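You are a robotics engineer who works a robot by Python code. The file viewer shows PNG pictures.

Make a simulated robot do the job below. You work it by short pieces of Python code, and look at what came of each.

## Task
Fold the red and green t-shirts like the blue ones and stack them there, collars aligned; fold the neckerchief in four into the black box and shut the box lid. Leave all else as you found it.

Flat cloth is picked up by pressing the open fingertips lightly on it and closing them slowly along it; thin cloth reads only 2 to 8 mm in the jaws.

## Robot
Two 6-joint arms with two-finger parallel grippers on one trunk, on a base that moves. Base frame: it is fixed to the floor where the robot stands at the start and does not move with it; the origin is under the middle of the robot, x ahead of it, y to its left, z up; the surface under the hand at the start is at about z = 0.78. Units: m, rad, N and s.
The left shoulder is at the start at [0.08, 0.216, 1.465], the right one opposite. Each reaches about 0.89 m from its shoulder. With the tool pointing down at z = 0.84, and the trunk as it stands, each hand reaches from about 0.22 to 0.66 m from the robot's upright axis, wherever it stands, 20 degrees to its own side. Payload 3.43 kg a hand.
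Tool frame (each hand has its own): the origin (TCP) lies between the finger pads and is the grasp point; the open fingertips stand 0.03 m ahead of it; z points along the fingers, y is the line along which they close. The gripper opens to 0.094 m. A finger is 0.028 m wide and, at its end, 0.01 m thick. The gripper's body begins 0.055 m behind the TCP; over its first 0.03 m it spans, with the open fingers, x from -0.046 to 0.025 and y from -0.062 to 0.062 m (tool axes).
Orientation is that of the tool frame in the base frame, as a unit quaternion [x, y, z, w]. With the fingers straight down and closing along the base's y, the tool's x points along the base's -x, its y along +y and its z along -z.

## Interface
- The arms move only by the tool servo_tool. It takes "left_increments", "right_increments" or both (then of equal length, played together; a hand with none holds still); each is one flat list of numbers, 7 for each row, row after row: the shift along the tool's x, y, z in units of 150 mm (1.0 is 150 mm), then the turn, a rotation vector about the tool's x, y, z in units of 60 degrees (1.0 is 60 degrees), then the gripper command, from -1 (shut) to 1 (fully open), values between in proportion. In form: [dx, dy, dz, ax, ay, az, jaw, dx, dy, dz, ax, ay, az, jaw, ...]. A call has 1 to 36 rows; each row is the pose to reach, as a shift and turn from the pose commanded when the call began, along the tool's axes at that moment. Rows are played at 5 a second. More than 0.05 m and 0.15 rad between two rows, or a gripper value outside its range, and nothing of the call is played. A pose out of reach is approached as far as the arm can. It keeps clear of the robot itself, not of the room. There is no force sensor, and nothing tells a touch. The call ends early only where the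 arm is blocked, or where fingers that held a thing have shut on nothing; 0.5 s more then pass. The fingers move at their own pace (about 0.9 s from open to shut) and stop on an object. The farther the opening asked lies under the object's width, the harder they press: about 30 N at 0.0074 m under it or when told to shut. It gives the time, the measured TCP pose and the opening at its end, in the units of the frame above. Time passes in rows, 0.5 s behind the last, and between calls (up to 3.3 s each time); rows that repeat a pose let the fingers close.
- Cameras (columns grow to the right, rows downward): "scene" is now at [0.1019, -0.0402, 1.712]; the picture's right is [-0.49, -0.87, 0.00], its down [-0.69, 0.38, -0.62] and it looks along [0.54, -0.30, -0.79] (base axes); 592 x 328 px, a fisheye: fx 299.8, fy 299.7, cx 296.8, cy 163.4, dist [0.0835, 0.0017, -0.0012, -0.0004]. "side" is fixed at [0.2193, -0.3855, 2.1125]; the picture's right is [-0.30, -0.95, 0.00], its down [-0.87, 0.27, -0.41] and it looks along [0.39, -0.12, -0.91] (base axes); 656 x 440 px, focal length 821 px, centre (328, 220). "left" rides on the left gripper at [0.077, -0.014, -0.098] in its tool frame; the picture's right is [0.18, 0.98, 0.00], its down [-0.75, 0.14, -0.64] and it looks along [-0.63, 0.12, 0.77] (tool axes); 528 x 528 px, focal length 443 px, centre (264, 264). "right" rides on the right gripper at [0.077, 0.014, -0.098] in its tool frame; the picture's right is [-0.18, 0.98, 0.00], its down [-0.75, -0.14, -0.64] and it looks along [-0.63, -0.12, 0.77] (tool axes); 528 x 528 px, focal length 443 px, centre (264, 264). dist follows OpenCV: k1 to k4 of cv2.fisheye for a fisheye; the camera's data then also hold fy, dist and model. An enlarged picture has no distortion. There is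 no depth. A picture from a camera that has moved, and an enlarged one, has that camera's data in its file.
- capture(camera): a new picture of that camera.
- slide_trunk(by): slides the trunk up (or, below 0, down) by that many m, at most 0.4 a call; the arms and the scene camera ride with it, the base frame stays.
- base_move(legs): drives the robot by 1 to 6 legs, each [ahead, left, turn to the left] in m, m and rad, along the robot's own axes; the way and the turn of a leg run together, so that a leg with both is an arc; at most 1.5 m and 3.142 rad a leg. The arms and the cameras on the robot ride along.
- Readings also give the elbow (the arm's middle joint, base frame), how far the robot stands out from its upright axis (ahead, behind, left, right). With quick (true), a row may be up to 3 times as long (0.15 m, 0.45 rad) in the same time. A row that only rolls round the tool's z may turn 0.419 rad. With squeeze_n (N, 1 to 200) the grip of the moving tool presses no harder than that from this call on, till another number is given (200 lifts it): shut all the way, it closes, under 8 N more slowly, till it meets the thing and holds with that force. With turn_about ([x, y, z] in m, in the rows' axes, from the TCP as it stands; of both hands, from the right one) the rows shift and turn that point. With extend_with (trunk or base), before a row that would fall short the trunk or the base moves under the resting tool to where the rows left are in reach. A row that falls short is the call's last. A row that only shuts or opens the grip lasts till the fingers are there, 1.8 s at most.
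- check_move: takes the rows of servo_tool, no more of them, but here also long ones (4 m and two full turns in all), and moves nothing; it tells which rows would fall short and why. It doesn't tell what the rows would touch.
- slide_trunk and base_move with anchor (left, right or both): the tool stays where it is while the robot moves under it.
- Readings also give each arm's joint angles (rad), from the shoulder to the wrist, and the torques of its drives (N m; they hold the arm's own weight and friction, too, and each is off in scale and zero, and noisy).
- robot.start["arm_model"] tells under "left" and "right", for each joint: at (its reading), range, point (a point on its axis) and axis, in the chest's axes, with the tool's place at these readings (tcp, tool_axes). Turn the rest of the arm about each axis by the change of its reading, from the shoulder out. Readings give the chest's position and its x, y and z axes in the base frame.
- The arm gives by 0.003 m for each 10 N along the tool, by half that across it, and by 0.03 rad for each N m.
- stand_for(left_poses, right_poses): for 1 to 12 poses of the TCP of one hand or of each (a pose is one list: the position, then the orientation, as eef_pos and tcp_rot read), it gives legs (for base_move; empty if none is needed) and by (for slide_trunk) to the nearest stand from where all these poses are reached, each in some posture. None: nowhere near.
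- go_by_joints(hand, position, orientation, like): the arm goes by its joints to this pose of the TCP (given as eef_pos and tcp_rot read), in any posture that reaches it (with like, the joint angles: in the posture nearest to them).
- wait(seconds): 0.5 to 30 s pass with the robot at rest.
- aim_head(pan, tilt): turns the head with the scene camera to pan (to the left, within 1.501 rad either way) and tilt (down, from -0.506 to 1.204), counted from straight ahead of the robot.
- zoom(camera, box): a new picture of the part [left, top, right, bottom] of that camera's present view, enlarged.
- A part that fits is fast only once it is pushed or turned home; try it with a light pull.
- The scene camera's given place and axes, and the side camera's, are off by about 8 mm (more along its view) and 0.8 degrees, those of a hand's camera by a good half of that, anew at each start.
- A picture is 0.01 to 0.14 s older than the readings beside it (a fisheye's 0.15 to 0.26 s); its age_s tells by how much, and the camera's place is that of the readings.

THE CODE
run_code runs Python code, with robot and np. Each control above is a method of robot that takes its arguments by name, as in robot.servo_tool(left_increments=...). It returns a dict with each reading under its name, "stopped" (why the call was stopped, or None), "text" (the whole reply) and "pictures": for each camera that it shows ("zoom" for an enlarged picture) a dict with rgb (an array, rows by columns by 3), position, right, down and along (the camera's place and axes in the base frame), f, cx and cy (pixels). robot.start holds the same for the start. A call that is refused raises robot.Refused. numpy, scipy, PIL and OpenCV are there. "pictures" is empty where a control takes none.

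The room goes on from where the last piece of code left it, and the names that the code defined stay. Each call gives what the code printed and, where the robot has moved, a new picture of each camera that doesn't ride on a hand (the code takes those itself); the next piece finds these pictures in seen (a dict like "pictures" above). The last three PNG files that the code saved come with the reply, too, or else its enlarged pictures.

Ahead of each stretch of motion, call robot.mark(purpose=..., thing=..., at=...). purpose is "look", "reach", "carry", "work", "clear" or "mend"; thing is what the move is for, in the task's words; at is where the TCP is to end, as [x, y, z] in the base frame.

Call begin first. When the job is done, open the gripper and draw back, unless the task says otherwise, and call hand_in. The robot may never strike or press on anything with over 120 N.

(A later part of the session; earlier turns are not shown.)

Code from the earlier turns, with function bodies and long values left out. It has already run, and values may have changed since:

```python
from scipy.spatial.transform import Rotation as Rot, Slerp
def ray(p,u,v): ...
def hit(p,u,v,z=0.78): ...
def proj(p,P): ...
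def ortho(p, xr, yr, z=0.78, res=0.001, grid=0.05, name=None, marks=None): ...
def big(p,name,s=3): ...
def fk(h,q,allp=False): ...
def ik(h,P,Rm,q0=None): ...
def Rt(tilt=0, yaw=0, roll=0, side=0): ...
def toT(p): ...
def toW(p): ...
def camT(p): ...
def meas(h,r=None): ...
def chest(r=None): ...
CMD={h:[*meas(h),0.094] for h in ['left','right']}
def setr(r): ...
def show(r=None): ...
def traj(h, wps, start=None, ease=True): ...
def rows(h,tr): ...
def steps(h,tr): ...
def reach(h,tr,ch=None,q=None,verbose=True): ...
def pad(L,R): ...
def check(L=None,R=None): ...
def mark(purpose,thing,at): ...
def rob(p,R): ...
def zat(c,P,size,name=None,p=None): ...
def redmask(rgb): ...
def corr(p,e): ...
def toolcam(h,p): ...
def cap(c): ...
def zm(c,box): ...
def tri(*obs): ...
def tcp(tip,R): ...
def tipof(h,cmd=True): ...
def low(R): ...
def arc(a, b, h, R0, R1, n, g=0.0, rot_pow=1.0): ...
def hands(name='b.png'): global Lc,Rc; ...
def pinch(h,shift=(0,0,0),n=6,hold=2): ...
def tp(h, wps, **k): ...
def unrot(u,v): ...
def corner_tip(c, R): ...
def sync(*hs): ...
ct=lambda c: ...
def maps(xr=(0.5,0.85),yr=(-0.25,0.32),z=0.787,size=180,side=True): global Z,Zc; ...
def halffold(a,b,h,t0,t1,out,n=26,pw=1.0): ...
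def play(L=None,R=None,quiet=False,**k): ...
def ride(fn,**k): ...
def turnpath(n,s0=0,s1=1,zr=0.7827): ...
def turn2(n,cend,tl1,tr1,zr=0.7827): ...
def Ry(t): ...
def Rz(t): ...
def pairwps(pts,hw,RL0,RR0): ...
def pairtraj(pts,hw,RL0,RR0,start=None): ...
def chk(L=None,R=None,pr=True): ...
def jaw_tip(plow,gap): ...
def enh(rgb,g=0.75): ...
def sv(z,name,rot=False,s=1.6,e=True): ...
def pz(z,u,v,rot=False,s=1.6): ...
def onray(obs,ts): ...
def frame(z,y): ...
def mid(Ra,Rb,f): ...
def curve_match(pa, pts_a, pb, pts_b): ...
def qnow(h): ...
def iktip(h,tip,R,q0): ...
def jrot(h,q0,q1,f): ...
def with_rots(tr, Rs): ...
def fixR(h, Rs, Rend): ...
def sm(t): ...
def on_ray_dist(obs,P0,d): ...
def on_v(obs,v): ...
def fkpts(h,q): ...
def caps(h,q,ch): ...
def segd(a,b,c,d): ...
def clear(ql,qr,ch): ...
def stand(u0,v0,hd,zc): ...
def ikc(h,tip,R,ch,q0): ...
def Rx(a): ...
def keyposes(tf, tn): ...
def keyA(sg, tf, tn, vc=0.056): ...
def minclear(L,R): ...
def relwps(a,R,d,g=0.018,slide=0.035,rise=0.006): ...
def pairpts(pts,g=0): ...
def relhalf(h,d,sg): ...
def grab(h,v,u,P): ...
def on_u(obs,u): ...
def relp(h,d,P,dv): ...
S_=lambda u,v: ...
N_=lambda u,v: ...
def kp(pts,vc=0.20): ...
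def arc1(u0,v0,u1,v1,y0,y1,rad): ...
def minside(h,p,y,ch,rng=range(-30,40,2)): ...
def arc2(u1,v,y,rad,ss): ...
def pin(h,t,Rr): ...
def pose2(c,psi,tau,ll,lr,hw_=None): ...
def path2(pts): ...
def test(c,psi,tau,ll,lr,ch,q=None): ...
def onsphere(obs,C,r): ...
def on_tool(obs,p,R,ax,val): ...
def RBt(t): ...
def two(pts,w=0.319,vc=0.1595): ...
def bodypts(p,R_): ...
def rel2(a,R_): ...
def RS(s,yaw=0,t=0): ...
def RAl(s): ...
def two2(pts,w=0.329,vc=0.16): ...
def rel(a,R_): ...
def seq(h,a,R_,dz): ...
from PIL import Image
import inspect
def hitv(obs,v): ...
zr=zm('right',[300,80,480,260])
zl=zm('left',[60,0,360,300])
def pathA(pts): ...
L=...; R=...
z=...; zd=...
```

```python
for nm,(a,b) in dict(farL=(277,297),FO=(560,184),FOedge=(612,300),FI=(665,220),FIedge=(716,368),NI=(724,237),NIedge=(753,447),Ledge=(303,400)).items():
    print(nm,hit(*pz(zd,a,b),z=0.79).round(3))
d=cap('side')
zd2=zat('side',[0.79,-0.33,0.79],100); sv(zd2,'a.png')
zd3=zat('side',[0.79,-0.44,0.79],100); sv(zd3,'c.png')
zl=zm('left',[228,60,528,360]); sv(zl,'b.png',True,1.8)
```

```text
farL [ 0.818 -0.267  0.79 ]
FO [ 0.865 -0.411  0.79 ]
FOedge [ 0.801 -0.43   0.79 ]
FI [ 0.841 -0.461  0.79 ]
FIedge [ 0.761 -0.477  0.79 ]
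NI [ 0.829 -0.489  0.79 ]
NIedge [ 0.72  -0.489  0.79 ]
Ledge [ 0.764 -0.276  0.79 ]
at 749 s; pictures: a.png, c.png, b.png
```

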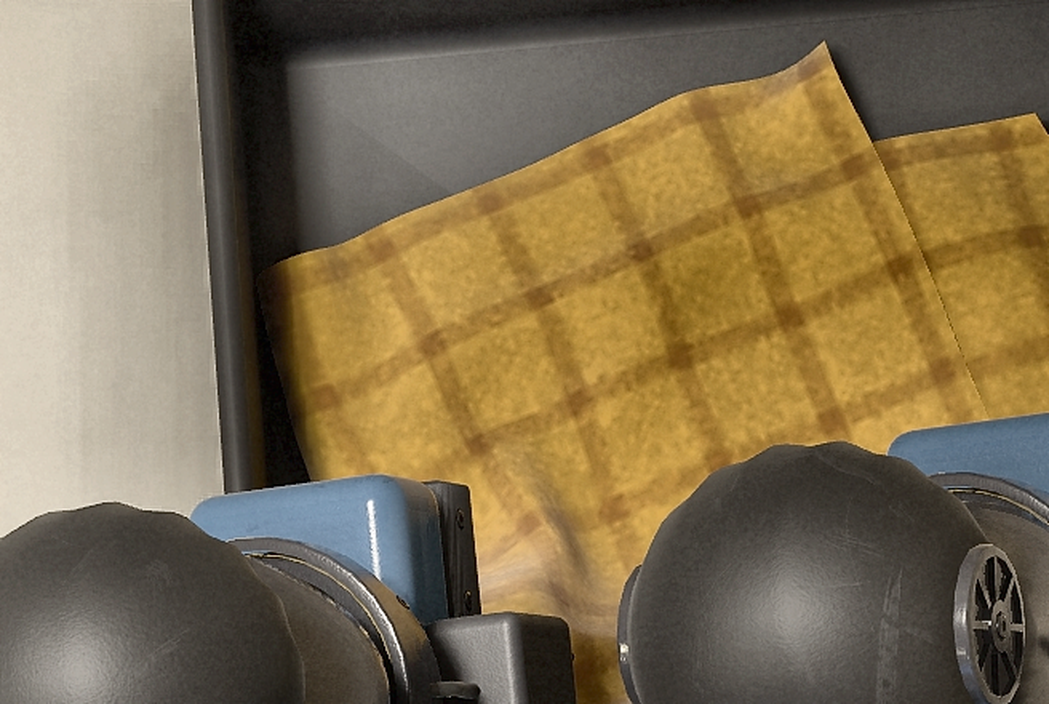

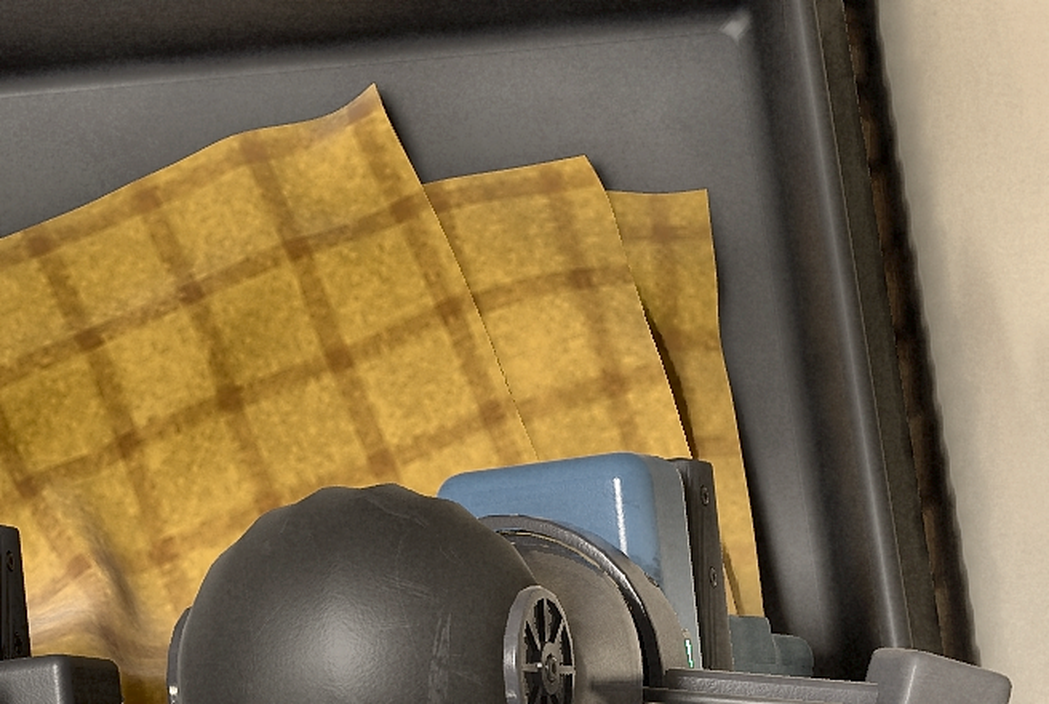

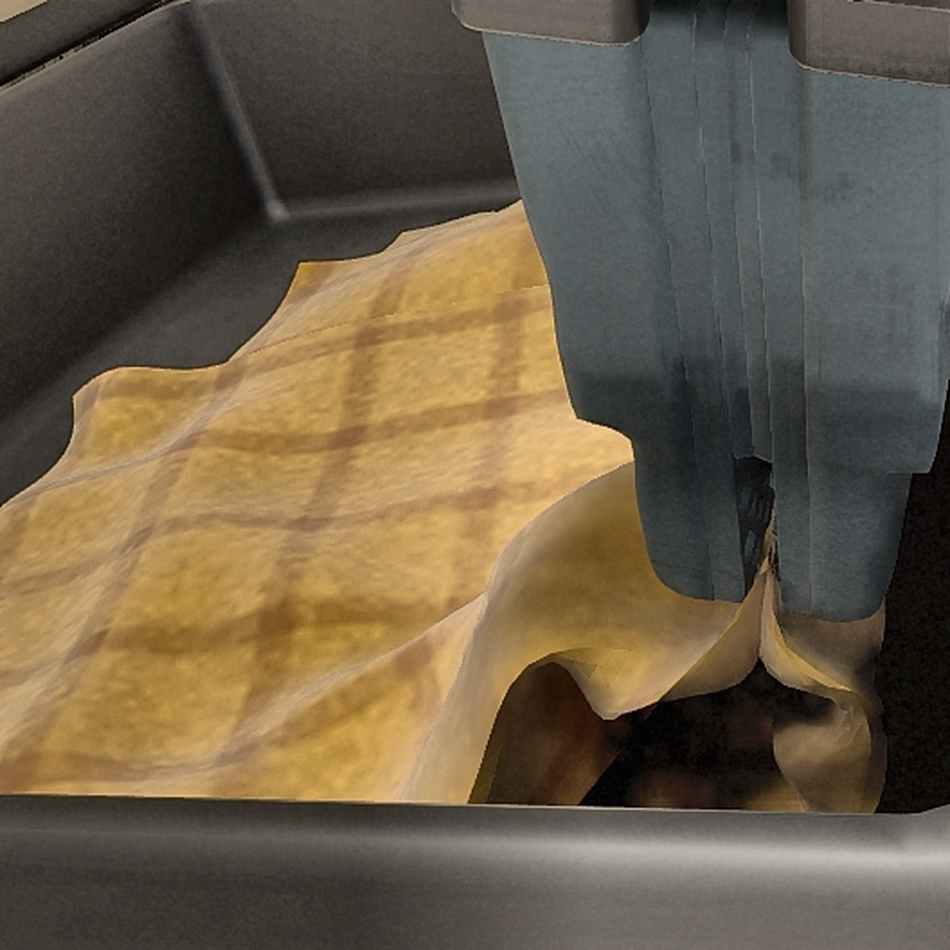

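```python
print('FO',tri(pz(zd3,375,84),pz(Rc,1042-528,183,True,1)))
print('FI',tri(pz(zd3,585,155),pz(Rc,1041-528,270,True,1)))
print('NI',tri(pz(zd3,707,189),pz(Rc,1033-528,331,True,1)))
print('top end edge',[hit(*pz(zd3,a,b),z=0.787).round(3) for a,b in [(0,238),(120,190),(240,135),(300,122),(340,108)]])
print('FI end edge',[hit(*pz(zd3,a,b),z=0.788).round(3) for a,b in [(425,184),(500,168)]], 'top right edge',[hit(*pz(zd3,a,b),z=0.789).round(3) for a,b in [(400,132),(425,184),(535,455)]])
print('floor/back wall',hit(*pz(zd3,400,50),z=0.7835).round(3))
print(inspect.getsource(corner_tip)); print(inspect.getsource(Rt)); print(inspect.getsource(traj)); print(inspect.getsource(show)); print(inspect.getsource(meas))
zr=zm('right',[0,130,260,390]); sv(zr,'a.png',True,1.8)
o=ortho(zd,(0.64,0.90),(-0.53,-0.25),0.788,0.0003,'c.png')
```

```text
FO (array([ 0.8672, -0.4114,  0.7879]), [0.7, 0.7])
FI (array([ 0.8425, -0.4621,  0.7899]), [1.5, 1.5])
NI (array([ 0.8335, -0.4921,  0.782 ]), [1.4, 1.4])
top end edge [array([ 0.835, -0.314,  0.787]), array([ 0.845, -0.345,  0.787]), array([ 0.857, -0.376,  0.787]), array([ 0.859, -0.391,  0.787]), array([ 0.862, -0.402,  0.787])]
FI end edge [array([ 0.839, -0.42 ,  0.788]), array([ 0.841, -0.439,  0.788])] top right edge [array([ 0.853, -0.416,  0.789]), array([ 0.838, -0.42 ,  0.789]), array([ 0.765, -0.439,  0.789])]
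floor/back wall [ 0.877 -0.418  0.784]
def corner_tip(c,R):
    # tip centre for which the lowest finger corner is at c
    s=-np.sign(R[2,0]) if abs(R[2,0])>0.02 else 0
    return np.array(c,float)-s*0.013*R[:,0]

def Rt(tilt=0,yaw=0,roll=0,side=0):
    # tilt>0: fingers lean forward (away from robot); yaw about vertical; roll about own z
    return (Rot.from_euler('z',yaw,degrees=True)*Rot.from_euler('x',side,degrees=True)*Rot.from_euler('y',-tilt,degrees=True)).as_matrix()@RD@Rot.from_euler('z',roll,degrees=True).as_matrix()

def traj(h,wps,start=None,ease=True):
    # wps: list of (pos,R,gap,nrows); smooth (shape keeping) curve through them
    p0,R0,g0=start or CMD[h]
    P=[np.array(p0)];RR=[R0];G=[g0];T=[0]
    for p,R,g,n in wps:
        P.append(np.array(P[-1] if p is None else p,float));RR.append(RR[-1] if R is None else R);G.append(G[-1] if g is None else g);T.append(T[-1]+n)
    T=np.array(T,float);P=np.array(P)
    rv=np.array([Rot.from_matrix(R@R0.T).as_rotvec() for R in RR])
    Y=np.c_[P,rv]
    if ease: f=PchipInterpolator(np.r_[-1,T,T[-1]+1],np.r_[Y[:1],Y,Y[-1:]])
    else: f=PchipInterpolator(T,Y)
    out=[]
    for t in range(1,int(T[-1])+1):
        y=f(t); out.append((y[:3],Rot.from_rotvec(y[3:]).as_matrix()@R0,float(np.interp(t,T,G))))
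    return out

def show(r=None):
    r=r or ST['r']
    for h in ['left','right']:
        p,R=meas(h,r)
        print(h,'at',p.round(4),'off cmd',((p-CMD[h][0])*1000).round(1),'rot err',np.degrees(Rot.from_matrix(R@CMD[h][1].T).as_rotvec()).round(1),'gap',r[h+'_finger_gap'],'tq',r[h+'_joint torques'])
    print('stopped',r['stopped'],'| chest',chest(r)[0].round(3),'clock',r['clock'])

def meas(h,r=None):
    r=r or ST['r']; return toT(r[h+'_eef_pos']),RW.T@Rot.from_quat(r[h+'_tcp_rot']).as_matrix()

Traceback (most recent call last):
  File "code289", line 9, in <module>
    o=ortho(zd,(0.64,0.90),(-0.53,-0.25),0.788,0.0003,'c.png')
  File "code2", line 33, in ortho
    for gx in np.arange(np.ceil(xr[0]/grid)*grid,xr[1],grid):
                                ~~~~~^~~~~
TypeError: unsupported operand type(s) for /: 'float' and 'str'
at 749 s; pictures: a.png
```

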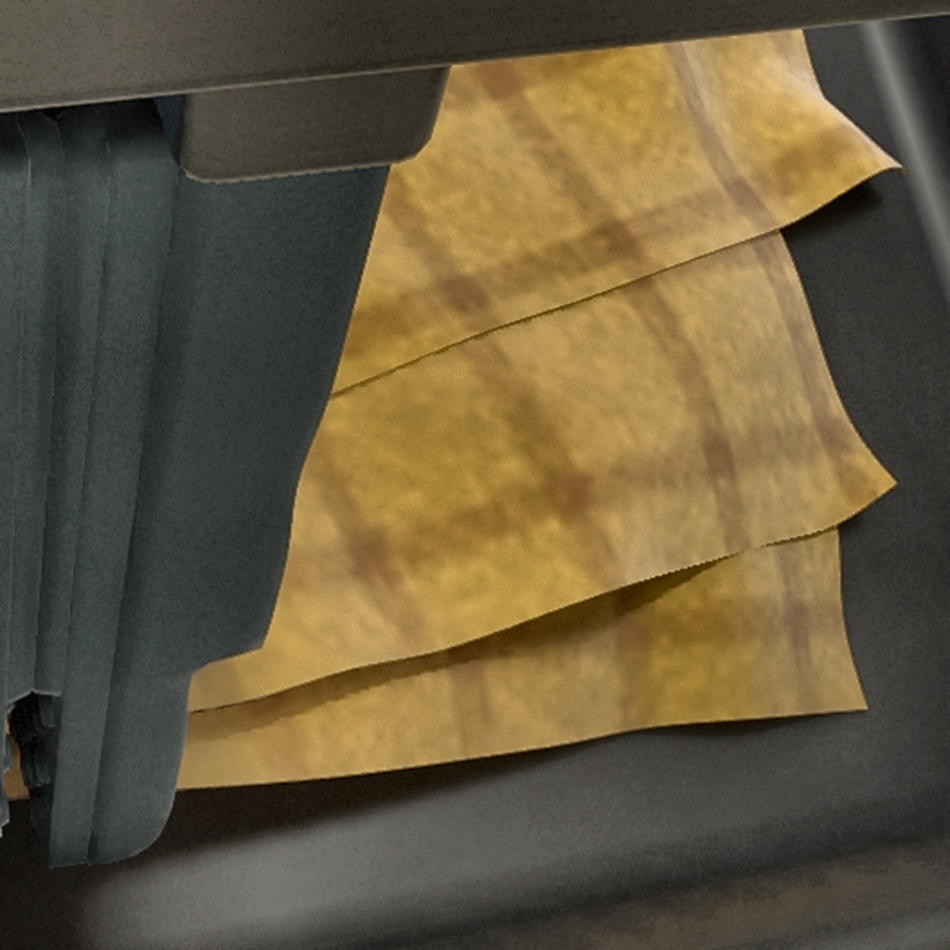

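```python
a=tipof('right'); R0=CMD['right'][1]
RP=Rt(24,12); c0=np.array([0.847,-0.385,0.785]); t0=corner_tip(c0,RP); print(t0)
def mid(Ra,Rb,f): return Rot.from_rotvec(Rot.from_matrix(Rb@Ra.T).as_rotvec()*f).as_matrix()@Ra
R=tp('right',[(a+[0.006,0,0.001],R0,0.018,3),(a+[0.008,0,0.005],R0,0.02,2),(a+[0.014,0.002,0.036],R0,0.02,3),
              (np.array([0.78,-0.455,0.875]),mid(R0,RP,0.35),0.01,4),(np.array([0.835,-0.41,0.855]),mid(R0,RP,0.8),0.0,4),(t0+[-0.003,0,0.022],RP,0,4)])
print(chk(None,R)); minclear(None,R)
def ext(tr):
    for p,R_,g in tr:
        P=np.r_[bodypts(p,R_),[p+R_@np.array([0.101,y,-0.108]) for y in (-0.004,0.032)],[p+R_@np.array([-0.075,y,-0.12]) for y in (-0.02,0.02)]]
        lid=(0.889+0.135*(P[:,2]-0.85)-P[:,0]).min()
        print((p+0.03*R_[:,2]).round(3),'vmin %.3f zmin %.3f lid %.3f'%(P[:,1].min(),P[:,2].min(),lid))
ext(R)
t1=corner_tip([0.847,-0.44,0.785],RP); ext([(tcp(t0,RP),RP,0),(tcp(t1,RP),RP,0)])
```

```text
[ 0.85861657 -0.38253082  0.79028758]
every row is in reach
True
clear [0.03 0.03 0.03 0.03 0.03 0.03 0.03 0.03 0.04 0.04 0.04 0.05 0.05 0.05
 0.05 0.05 0.04 0.04 0.03 0.03] ik 0.0
[ 0.689 -0.484  0.825] vmin -0.520 zmin 0.867 lid 0.160
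[ 0.692 -0.484  0.825] vmin -0.520 zmin 0.868 lid 0.158
[ 0.694 -0.484  0.826] vmin -0.520 zmin 0.868 lid 0.156
[ 0.695 -0.484  0.827] vmin -0.520 zmin 0.870 lid 0.155
[ 0.696 -0.484  0.83 ] vmin -0.520 zmin 0.872 lid 0.154
[ 0.697 -0.484  0.838] vmin -0.520 zmin 0.880 lid 0.154
[ 0.699 -0.483  0.851] vmin -0.519 zmin 0.893 lid 0.154
[ 0.702 -0.482  0.861] vmin -0.518 zmin 0.903 lid 0.152
[ 0.713 -0.479  0.866] vmin -0.518 zmin 0.910 lid 0.140
[ 0.735 -0.472  0.871] vmin -0.519 zmin 0.918 lid 0.116
[ 0.759 -0.464  0.874] vmin -0.518 zmin 0.927 lid 0.089
[ 0.78  -0.455  0.875] vmin -0.513 zmin 0.934 lid 0.068
[ 0.796 -0.445  0.873] vmin -0.505 zmin 0.937 lid 0.053
[ 0.812 -0.433  0.868] vmin -0.492 zmin 0.932 lid 0.042
[ 0.825 -0.42   0.862] vmin -0.483 zmin 0.926 lid 0.034
[ 0.835 -0.41   0.855] vmin -0.478 zmin 0.920 lid 0.030
[ 0.842 -0.401  0.844] vmin -0.472 zmin 0.910 lid 0.027
[ 0.849 -0.392  0.83 ] vmin -0.466 zmin 0.897 lid 0.024
[ 0.854 -0.385  0.818] vmin -0.460 zmin 0.885 lid 0.022
[ 0.856 -0.383  0.812] vmin -0.458 zmin 0.880 lid 0.021
[ 0.859 -0.383  0.79 ] vmin -0.458 zmin 0.858 lid 0.015
[ 0.859 -0.438  0.79 ] vmin -0.513 zmin 0.858 lid 0.015
at 749 s; pictures: scene, side
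```

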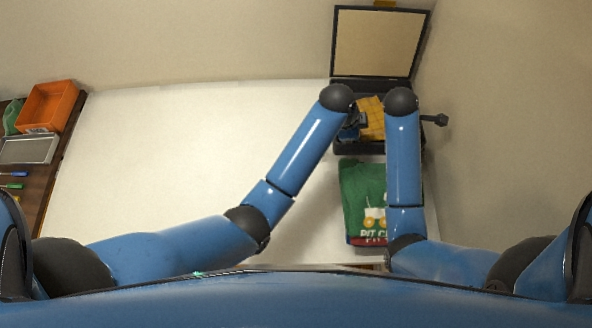

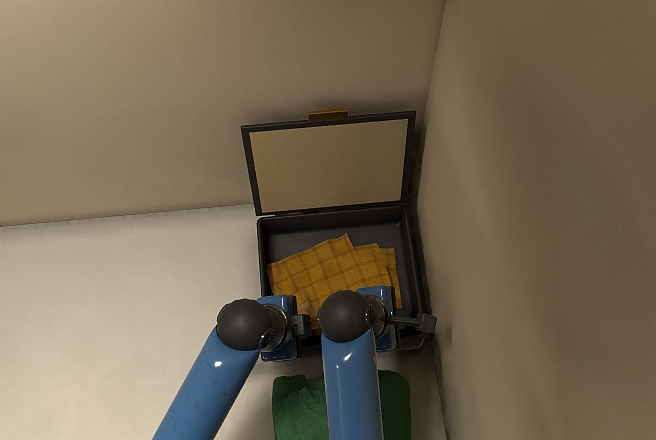

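```python
mark('reach','neckerchief',tcp(t0+[-0.003,0,0.022],RP))
play(None,R)
zd=zat('side',[0.77,-0.385,0.81],200); sv(zd,'c.png'); hands(); sv(Rc,'a.png',True,1.8)
```

```text
left at [ 0.68   -0.3126  0.8531] off cmd [-1.1 -0.1  0.4] rot err [-1.1  0.4  0.3] gap 0.002 tq [2.83, 17.34, 0.2, 7.63, 0.21, 0.16, 0.14]
right at [ 0.8444 -0.3853  0.8382] off cmd [ 0.7 -0.3 -1.5] rot err [-0.6  0.2 -0.2] gap 0.0 tq [-0.22, 17.98, -0.07, 8.0, 0.21, 0.37, -0.03]
stopped None | chest [ 0.147 -0.166  1.29 ] clock 754.5
at 755 s; pictures: scene, side, c.png, b.png, a.png
```

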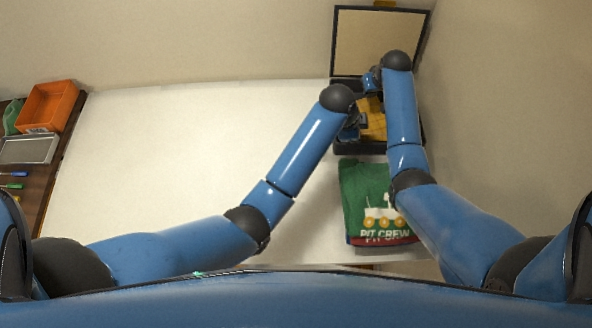

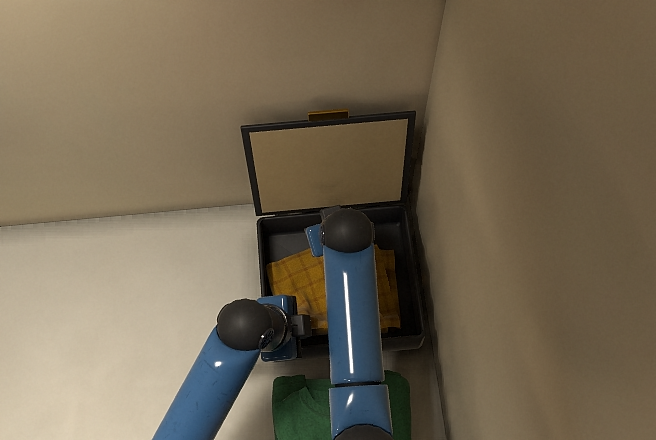

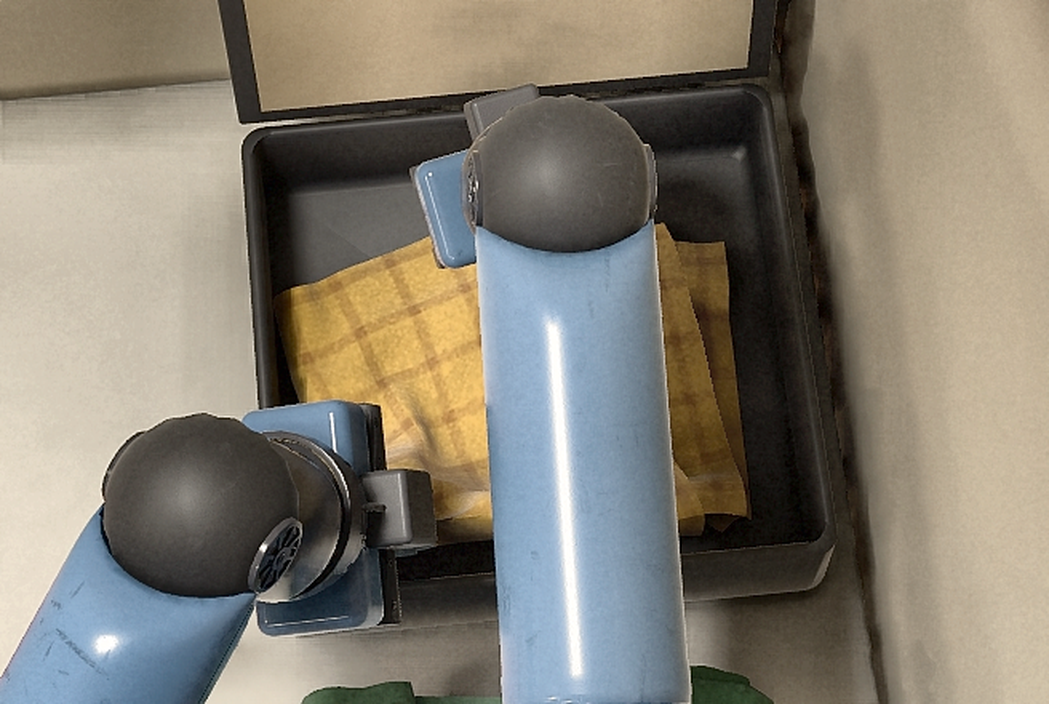

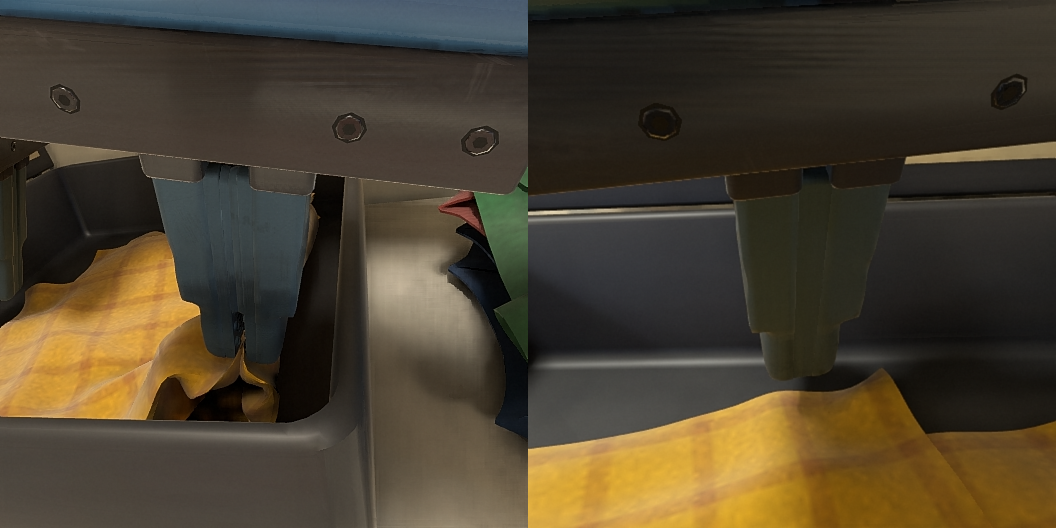

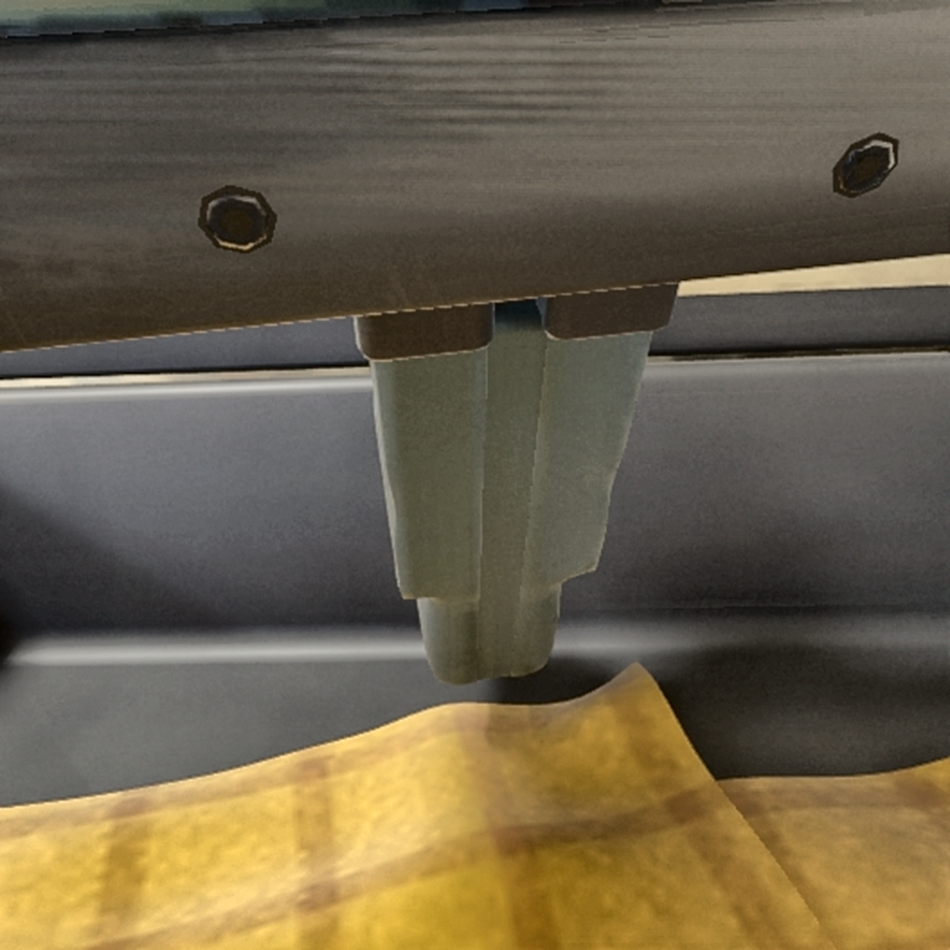

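```python
for nm,(a,b,zz) in dict(FO=(638,662,0.790),e1=(560,705,0.786),bump=(460,702,0.793),e2=(320,745,0.788),e3=(150,790,0.787),X=(720,780,0.787),FIe=(880,773,0.787)).items():
    print(nm,hit(*pz(Rc,a,b,True,1.8),z=zz).round(4))
print('bump',tri(pz(Rc,460,702,True,1.8),pz(Lc,33,285,True,1)))
print('back floor',hit(*pz(Rc,300,650,True,1.8),z=0.7835).round(4))
im=np.array(Image.open('a.png')).copy()
import cv2
for c in ([0.847,-0.385,0.785],[0.843,-0.390,0.785],[0.84,-0.395,0.785]):
    x,y=proj(Rc,np.array(c)); cv2.circle(im,(int((528-x)*1.8),int((528-y)*1.8)),5,(255,0,0),-1)
Image.fromarray(im).save('a.png')
```

```text
FO [ 0.866  -0.4134  0.79  ]
e1 [ 0.8587 -0.3975  0.786 ]
bump [ 0.8524 -0.3789  0.793 ]
e2 [ 0.8474 -0.3531  0.788 ]
e3 [ 0.8386 -0.3245  0.787 ]
X [ 0.8389 -0.4233  0.787 ]
FIe [ 0.8398 -0.45    0.787 ]
bump (array([ 0.8275, -0.3819,  0.8136]), [1.6, 1.6])
back floor [ 0.8806 -0.3409  0.7835]
at 755 s; pictures: a.png
```

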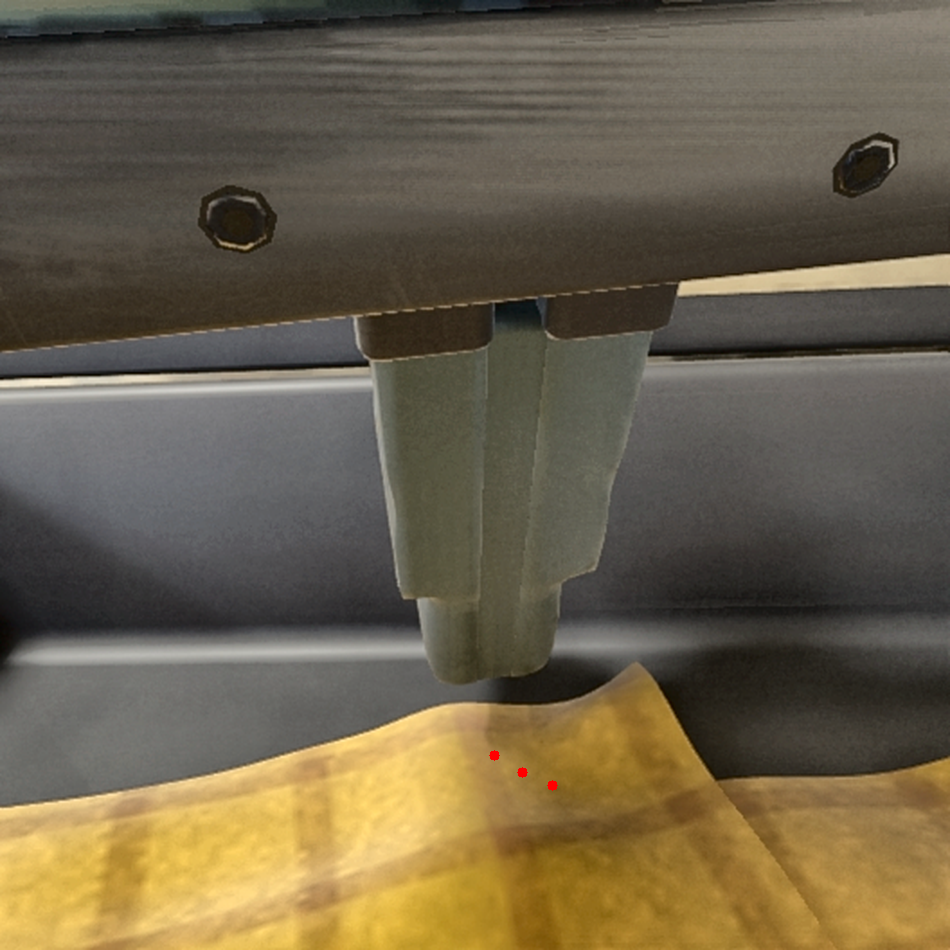

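```python
c0=np.array([0.8465,-0.393,0.7845]); t0=corner_tip(c0,RP)
mark('work','neckerchief',tcp(corner_tip([0.846,-0.447,0.7845],RP),RP))
play(None,tp('right',[(t0+[0,0,0.008],RP,0,2),(t0,RP,0,2)]))
hands(); sv(Rc,'a.png',True,1.8)
```

```text
left at [ 0.6795 -0.3124  0.8536] off cmd [-1.6  0.1  0.9] rot err [-1.1  0.2  0.2] gap 0.002 tq [2.84, 17.86, -0.07, 7.13, 0.19, 0.28, 0.22]
right at [ 0.8469 -0.3933  0.8182] off cmd [ 0.7 -0.2  1. ] rot err [-0.6  0.1 -0.2] gap 0.0 tq [-0.42, 16.12, -0.07, 6.34, 0.11, 0.24, -0.01]
stopped None | chest [ 0.146 -0.166  1.29 ] clock 755.6
at 756 s; pictures: scene, side, b.png, a.png
```

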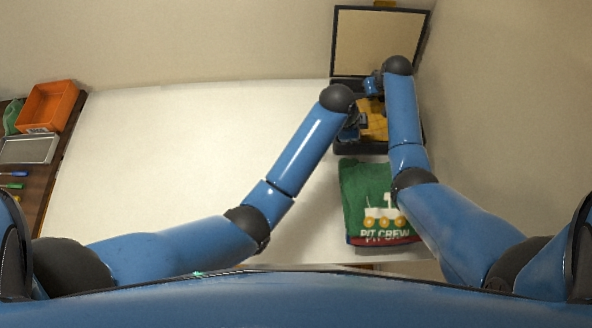

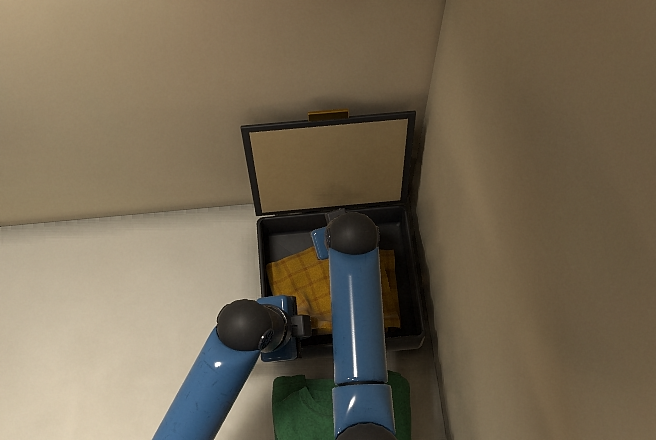

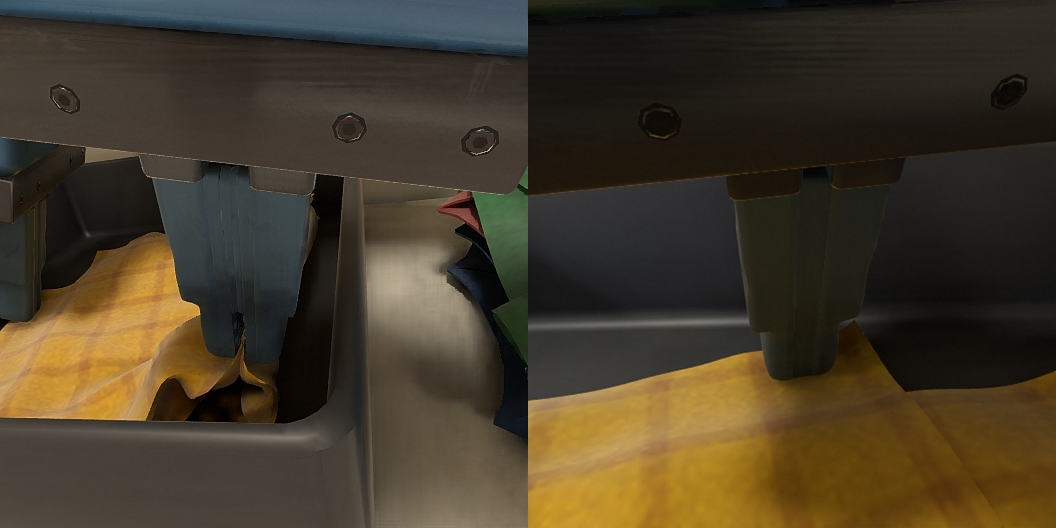

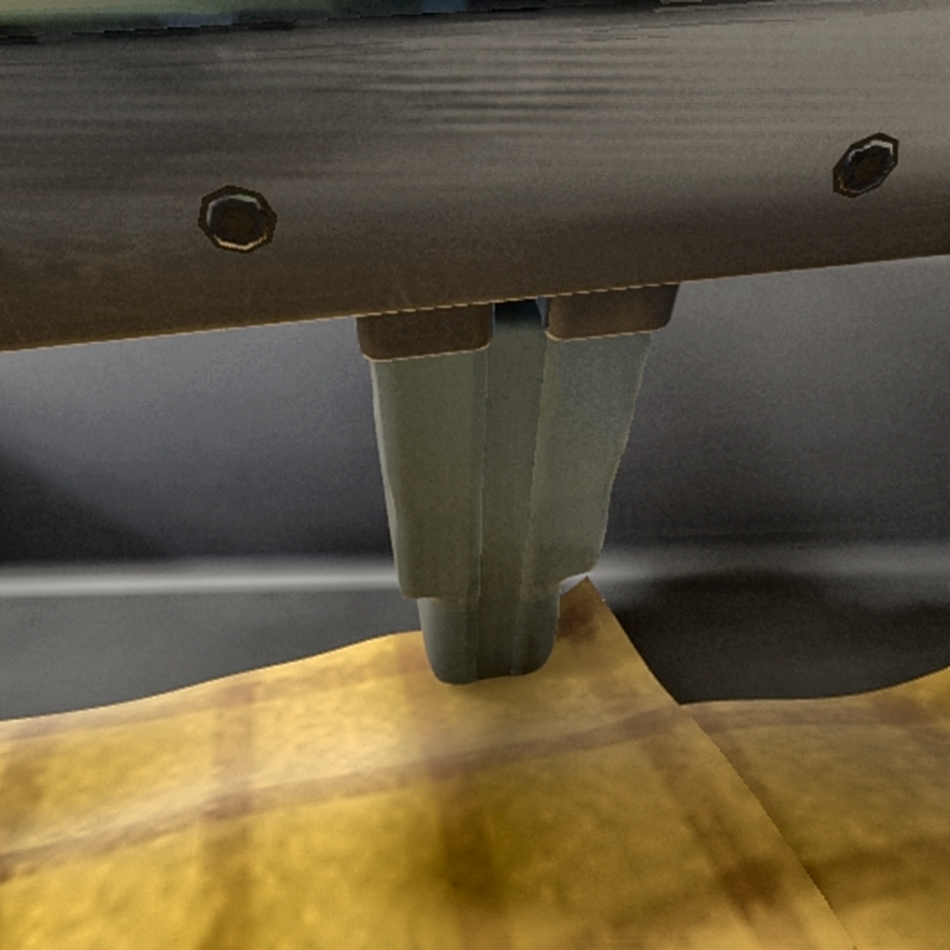

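```python
t1=corner_tip([0.846,-0.445,0.785],RP)
play(None,tp('right',[(t1,RP,0,7)]))
zd=zat('side',[0.77,-0.385,0.81],200); sv(zd,'c.png'); hands(); sv(Rc,'a.png',True,1.8)
```

```text
left at [ 0.6799 -0.3125  0.8533] off cmd [-1.2 -0.   0.6] rot err [-1.1  0.2  0.2] gap 0.002 tq [2.69, 17.2, -0.06, 7.3, 0.21, 0.15, 0.21]
right at [ 0.8461 -0.4448  0.8181] off cmd [0.4 0.2 0.4] rot err [-0.5  0.1 -0.2] gap 0.0 tq [0.06, 17.0, 0.02, 6.98, -0.05, 0.36, -0.01]
stopped None | chest [ 0.147 -0.166  1.29 ] clock 757.4
at 758 s; pictures: scene, side, c.png, b.png, a.png
```

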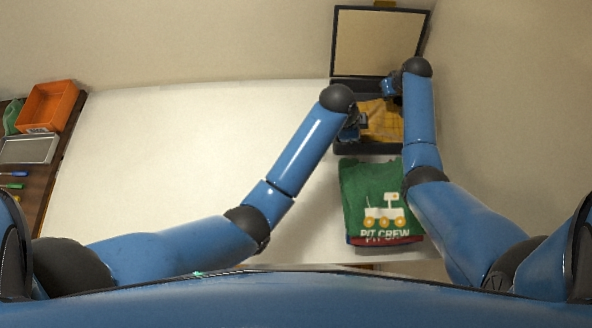

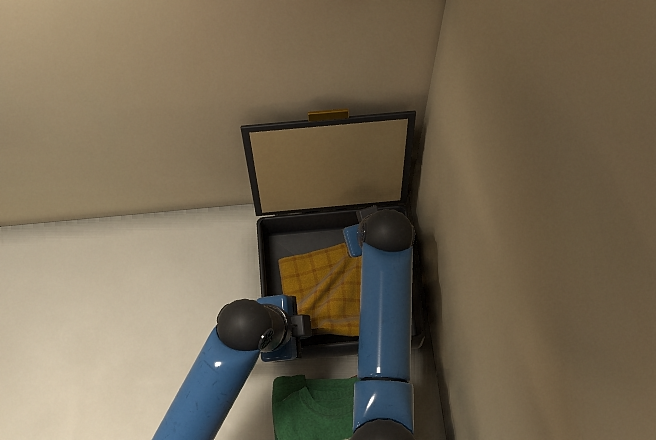

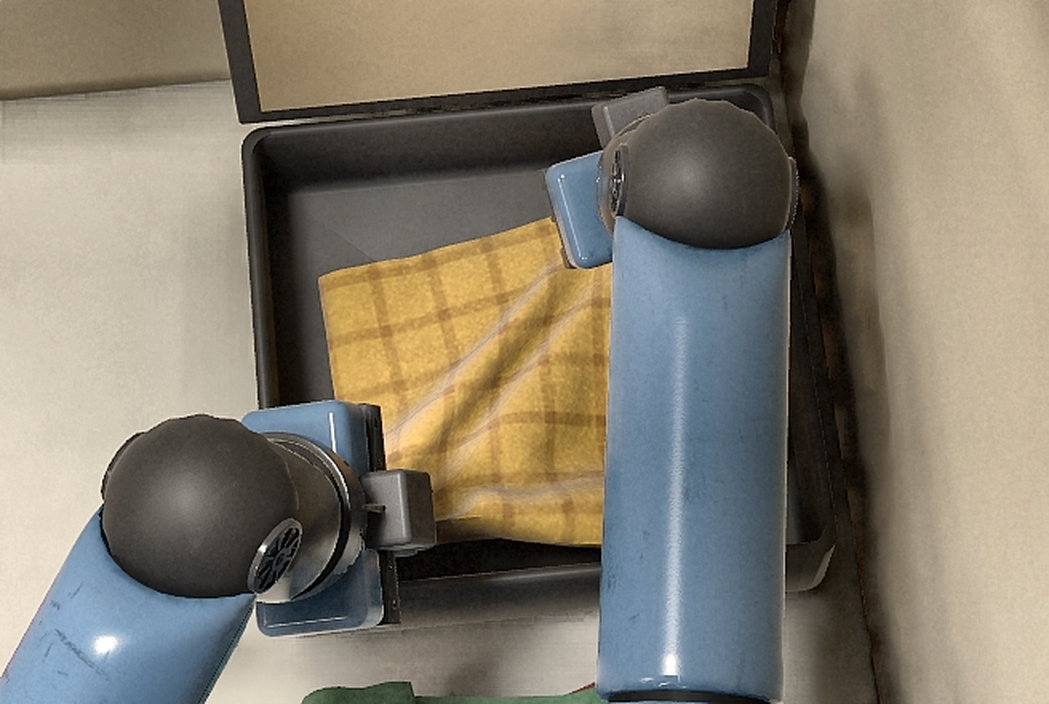

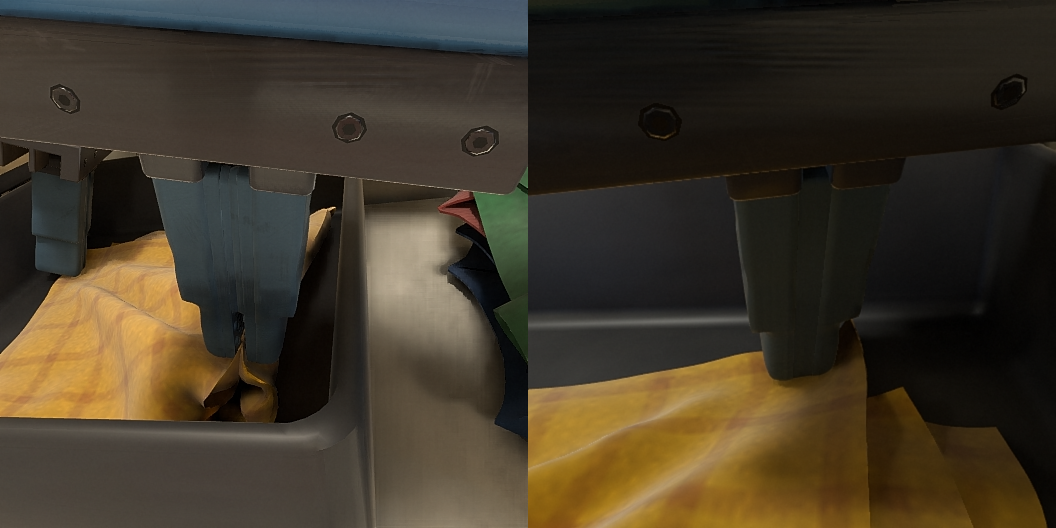

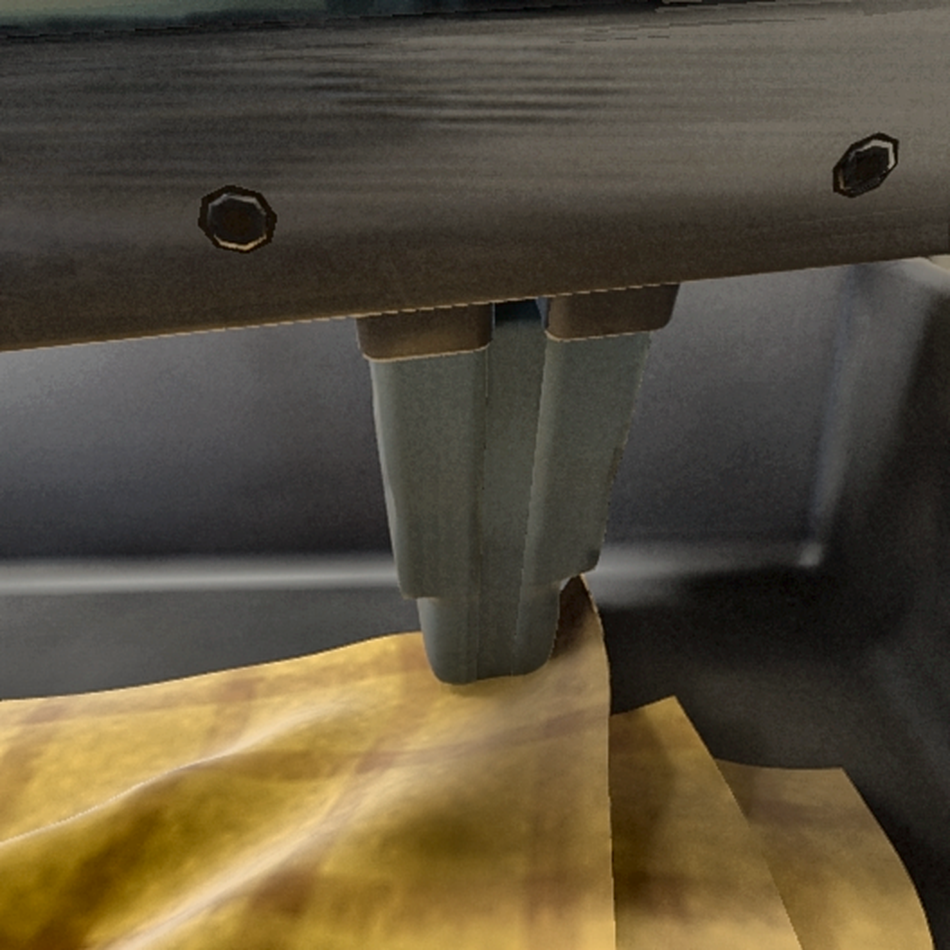

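```python
for nm,(a,b,zz) in dict(FO=(582,575,0.790),FOe=(612,900,0.790),FI=(675,698,0.790),FIe=(800,940,0.788),NI=(843,768,0.785),NIe=(930,930,0.785)).items():
    print(nm,hit(*pz(Rc,a,b,True,1.8),z=zz).round(4))
for nm,(a,b,zz) in dict(farL=(320,277,0.79),end=(550,218,0.788),Ledge=(333,398,0.795),fold=(600,545,0.80),foldL=(440,538,0.80)).items():
    print(nm,hit(*pz(zd,a,b),z=zz).round(3))
z=zat('scene',[0.77,-0.38,0.81],90); sv(z,'a.png')
zl=zm('left',[130,60,530,460]); sv(zl,'b.png',True,1.8)
```

```text
FO [ 0.8693 -0.462   0.79  ]
FOe [ 0.8025 -0.4598  0.79  ]
FI [ 0.8354 -0.4731  0.79  ]
FIe [ 0.7989 -0.48    0.788 ]
NI [ 0.826  -0.4951  0.785 ]
NIe [ 0.802 -0.496  0.785]
farL [ 0.827 -0.288  0.79 ]
end [ 0.848 -0.404  0.788]
Ledge [ 0.762 -0.29   0.795]
fold [ 0.675 -0.41   0.8  ]
foldL [ 0.686 -0.336  0.8  ]
Traceback (most recent call last):
  File "code295", line 6, in <module>
    zl=zm('left',[130,60,530,460]); sv(zl,'b.png',True,1.8)
  File "code13", line 3, in zm
    def zm(c,box): return corr(camT(robot.zoom(camera=c,box=[int(b) for b in box])['pictures']['zoom']),EC[c])
                                    ~~~~~~~~~~^^^^^^^^^^^^^^^^^^^^^^^^^^^^^^^^^^^^
Refused: 530 is not a number from 0 to 528
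at 758 s; pictures: a.png
```

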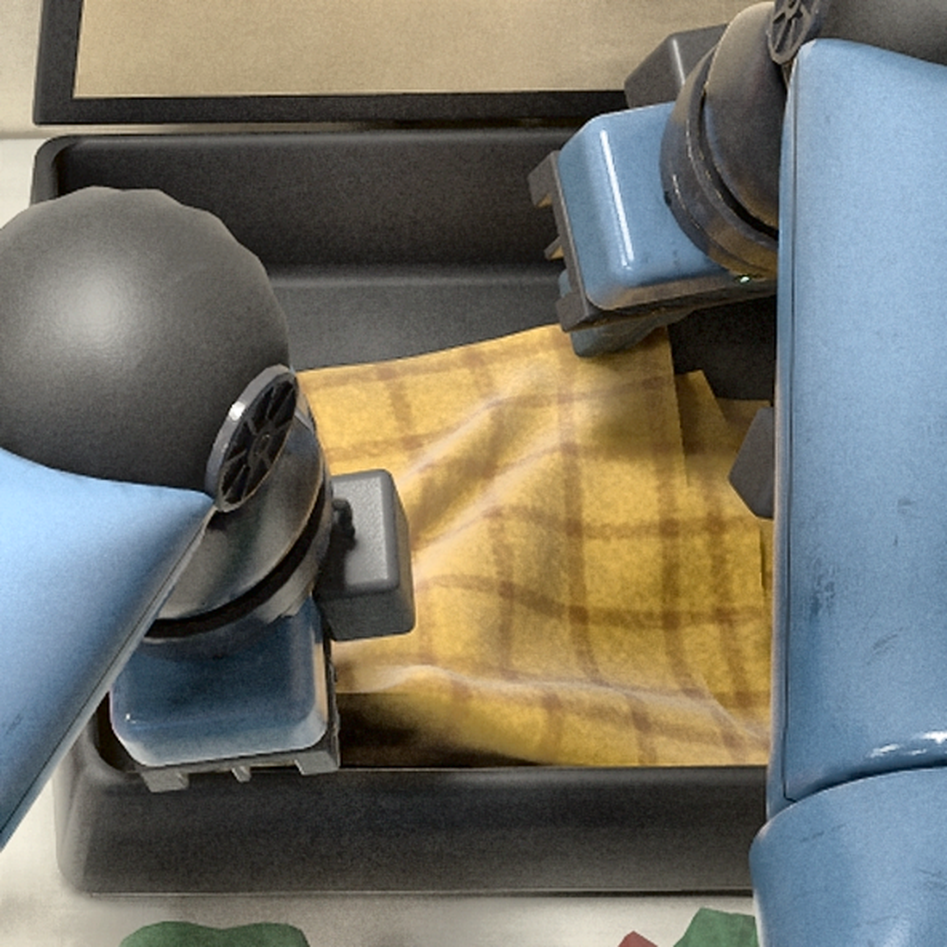

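```python
t2=corner_tip([0.832,-0.452,0.7853],RP)
mark('work','neckerchief',tcp(t2,RP))
L=None;R=tp('right',[(t2,RP,0,3)]); ext(R[-1:])
play(None,R)
z=zat('scene',[0.77,-0.38,0.81],90); sv(z,'c.png'); hands(); sv(Rc,'a.png',True,1.8)
```

```text
[ 0.844 -0.45   0.791] vmin -0.525 zmin 0.858 lid 0.030
left at [ 0.6798 -0.3125  0.8533] off cmd [-1.3  0.1  0.6] rot err [-1.1  0.4  0.3] gap 0.002 tq [2.66, 17.33, 0.35, 6.89, 0.2, 0.22, 0.14]
right at [ 0.8319 -0.4524  0.8181] off cmd [ 0.2 -0.3  0.1] rot err [-0.6  0.1 -0.2] gap 0.0 tq [-0.24, 15.66, -0.1, 6.74, 0.1, 0.13, -0.02]
stopped None | chest [ 0.147 -0.166  1.29 ] clock 758.4
at 759 s; pictures: scene, side, c.png, b.png, a.png
```

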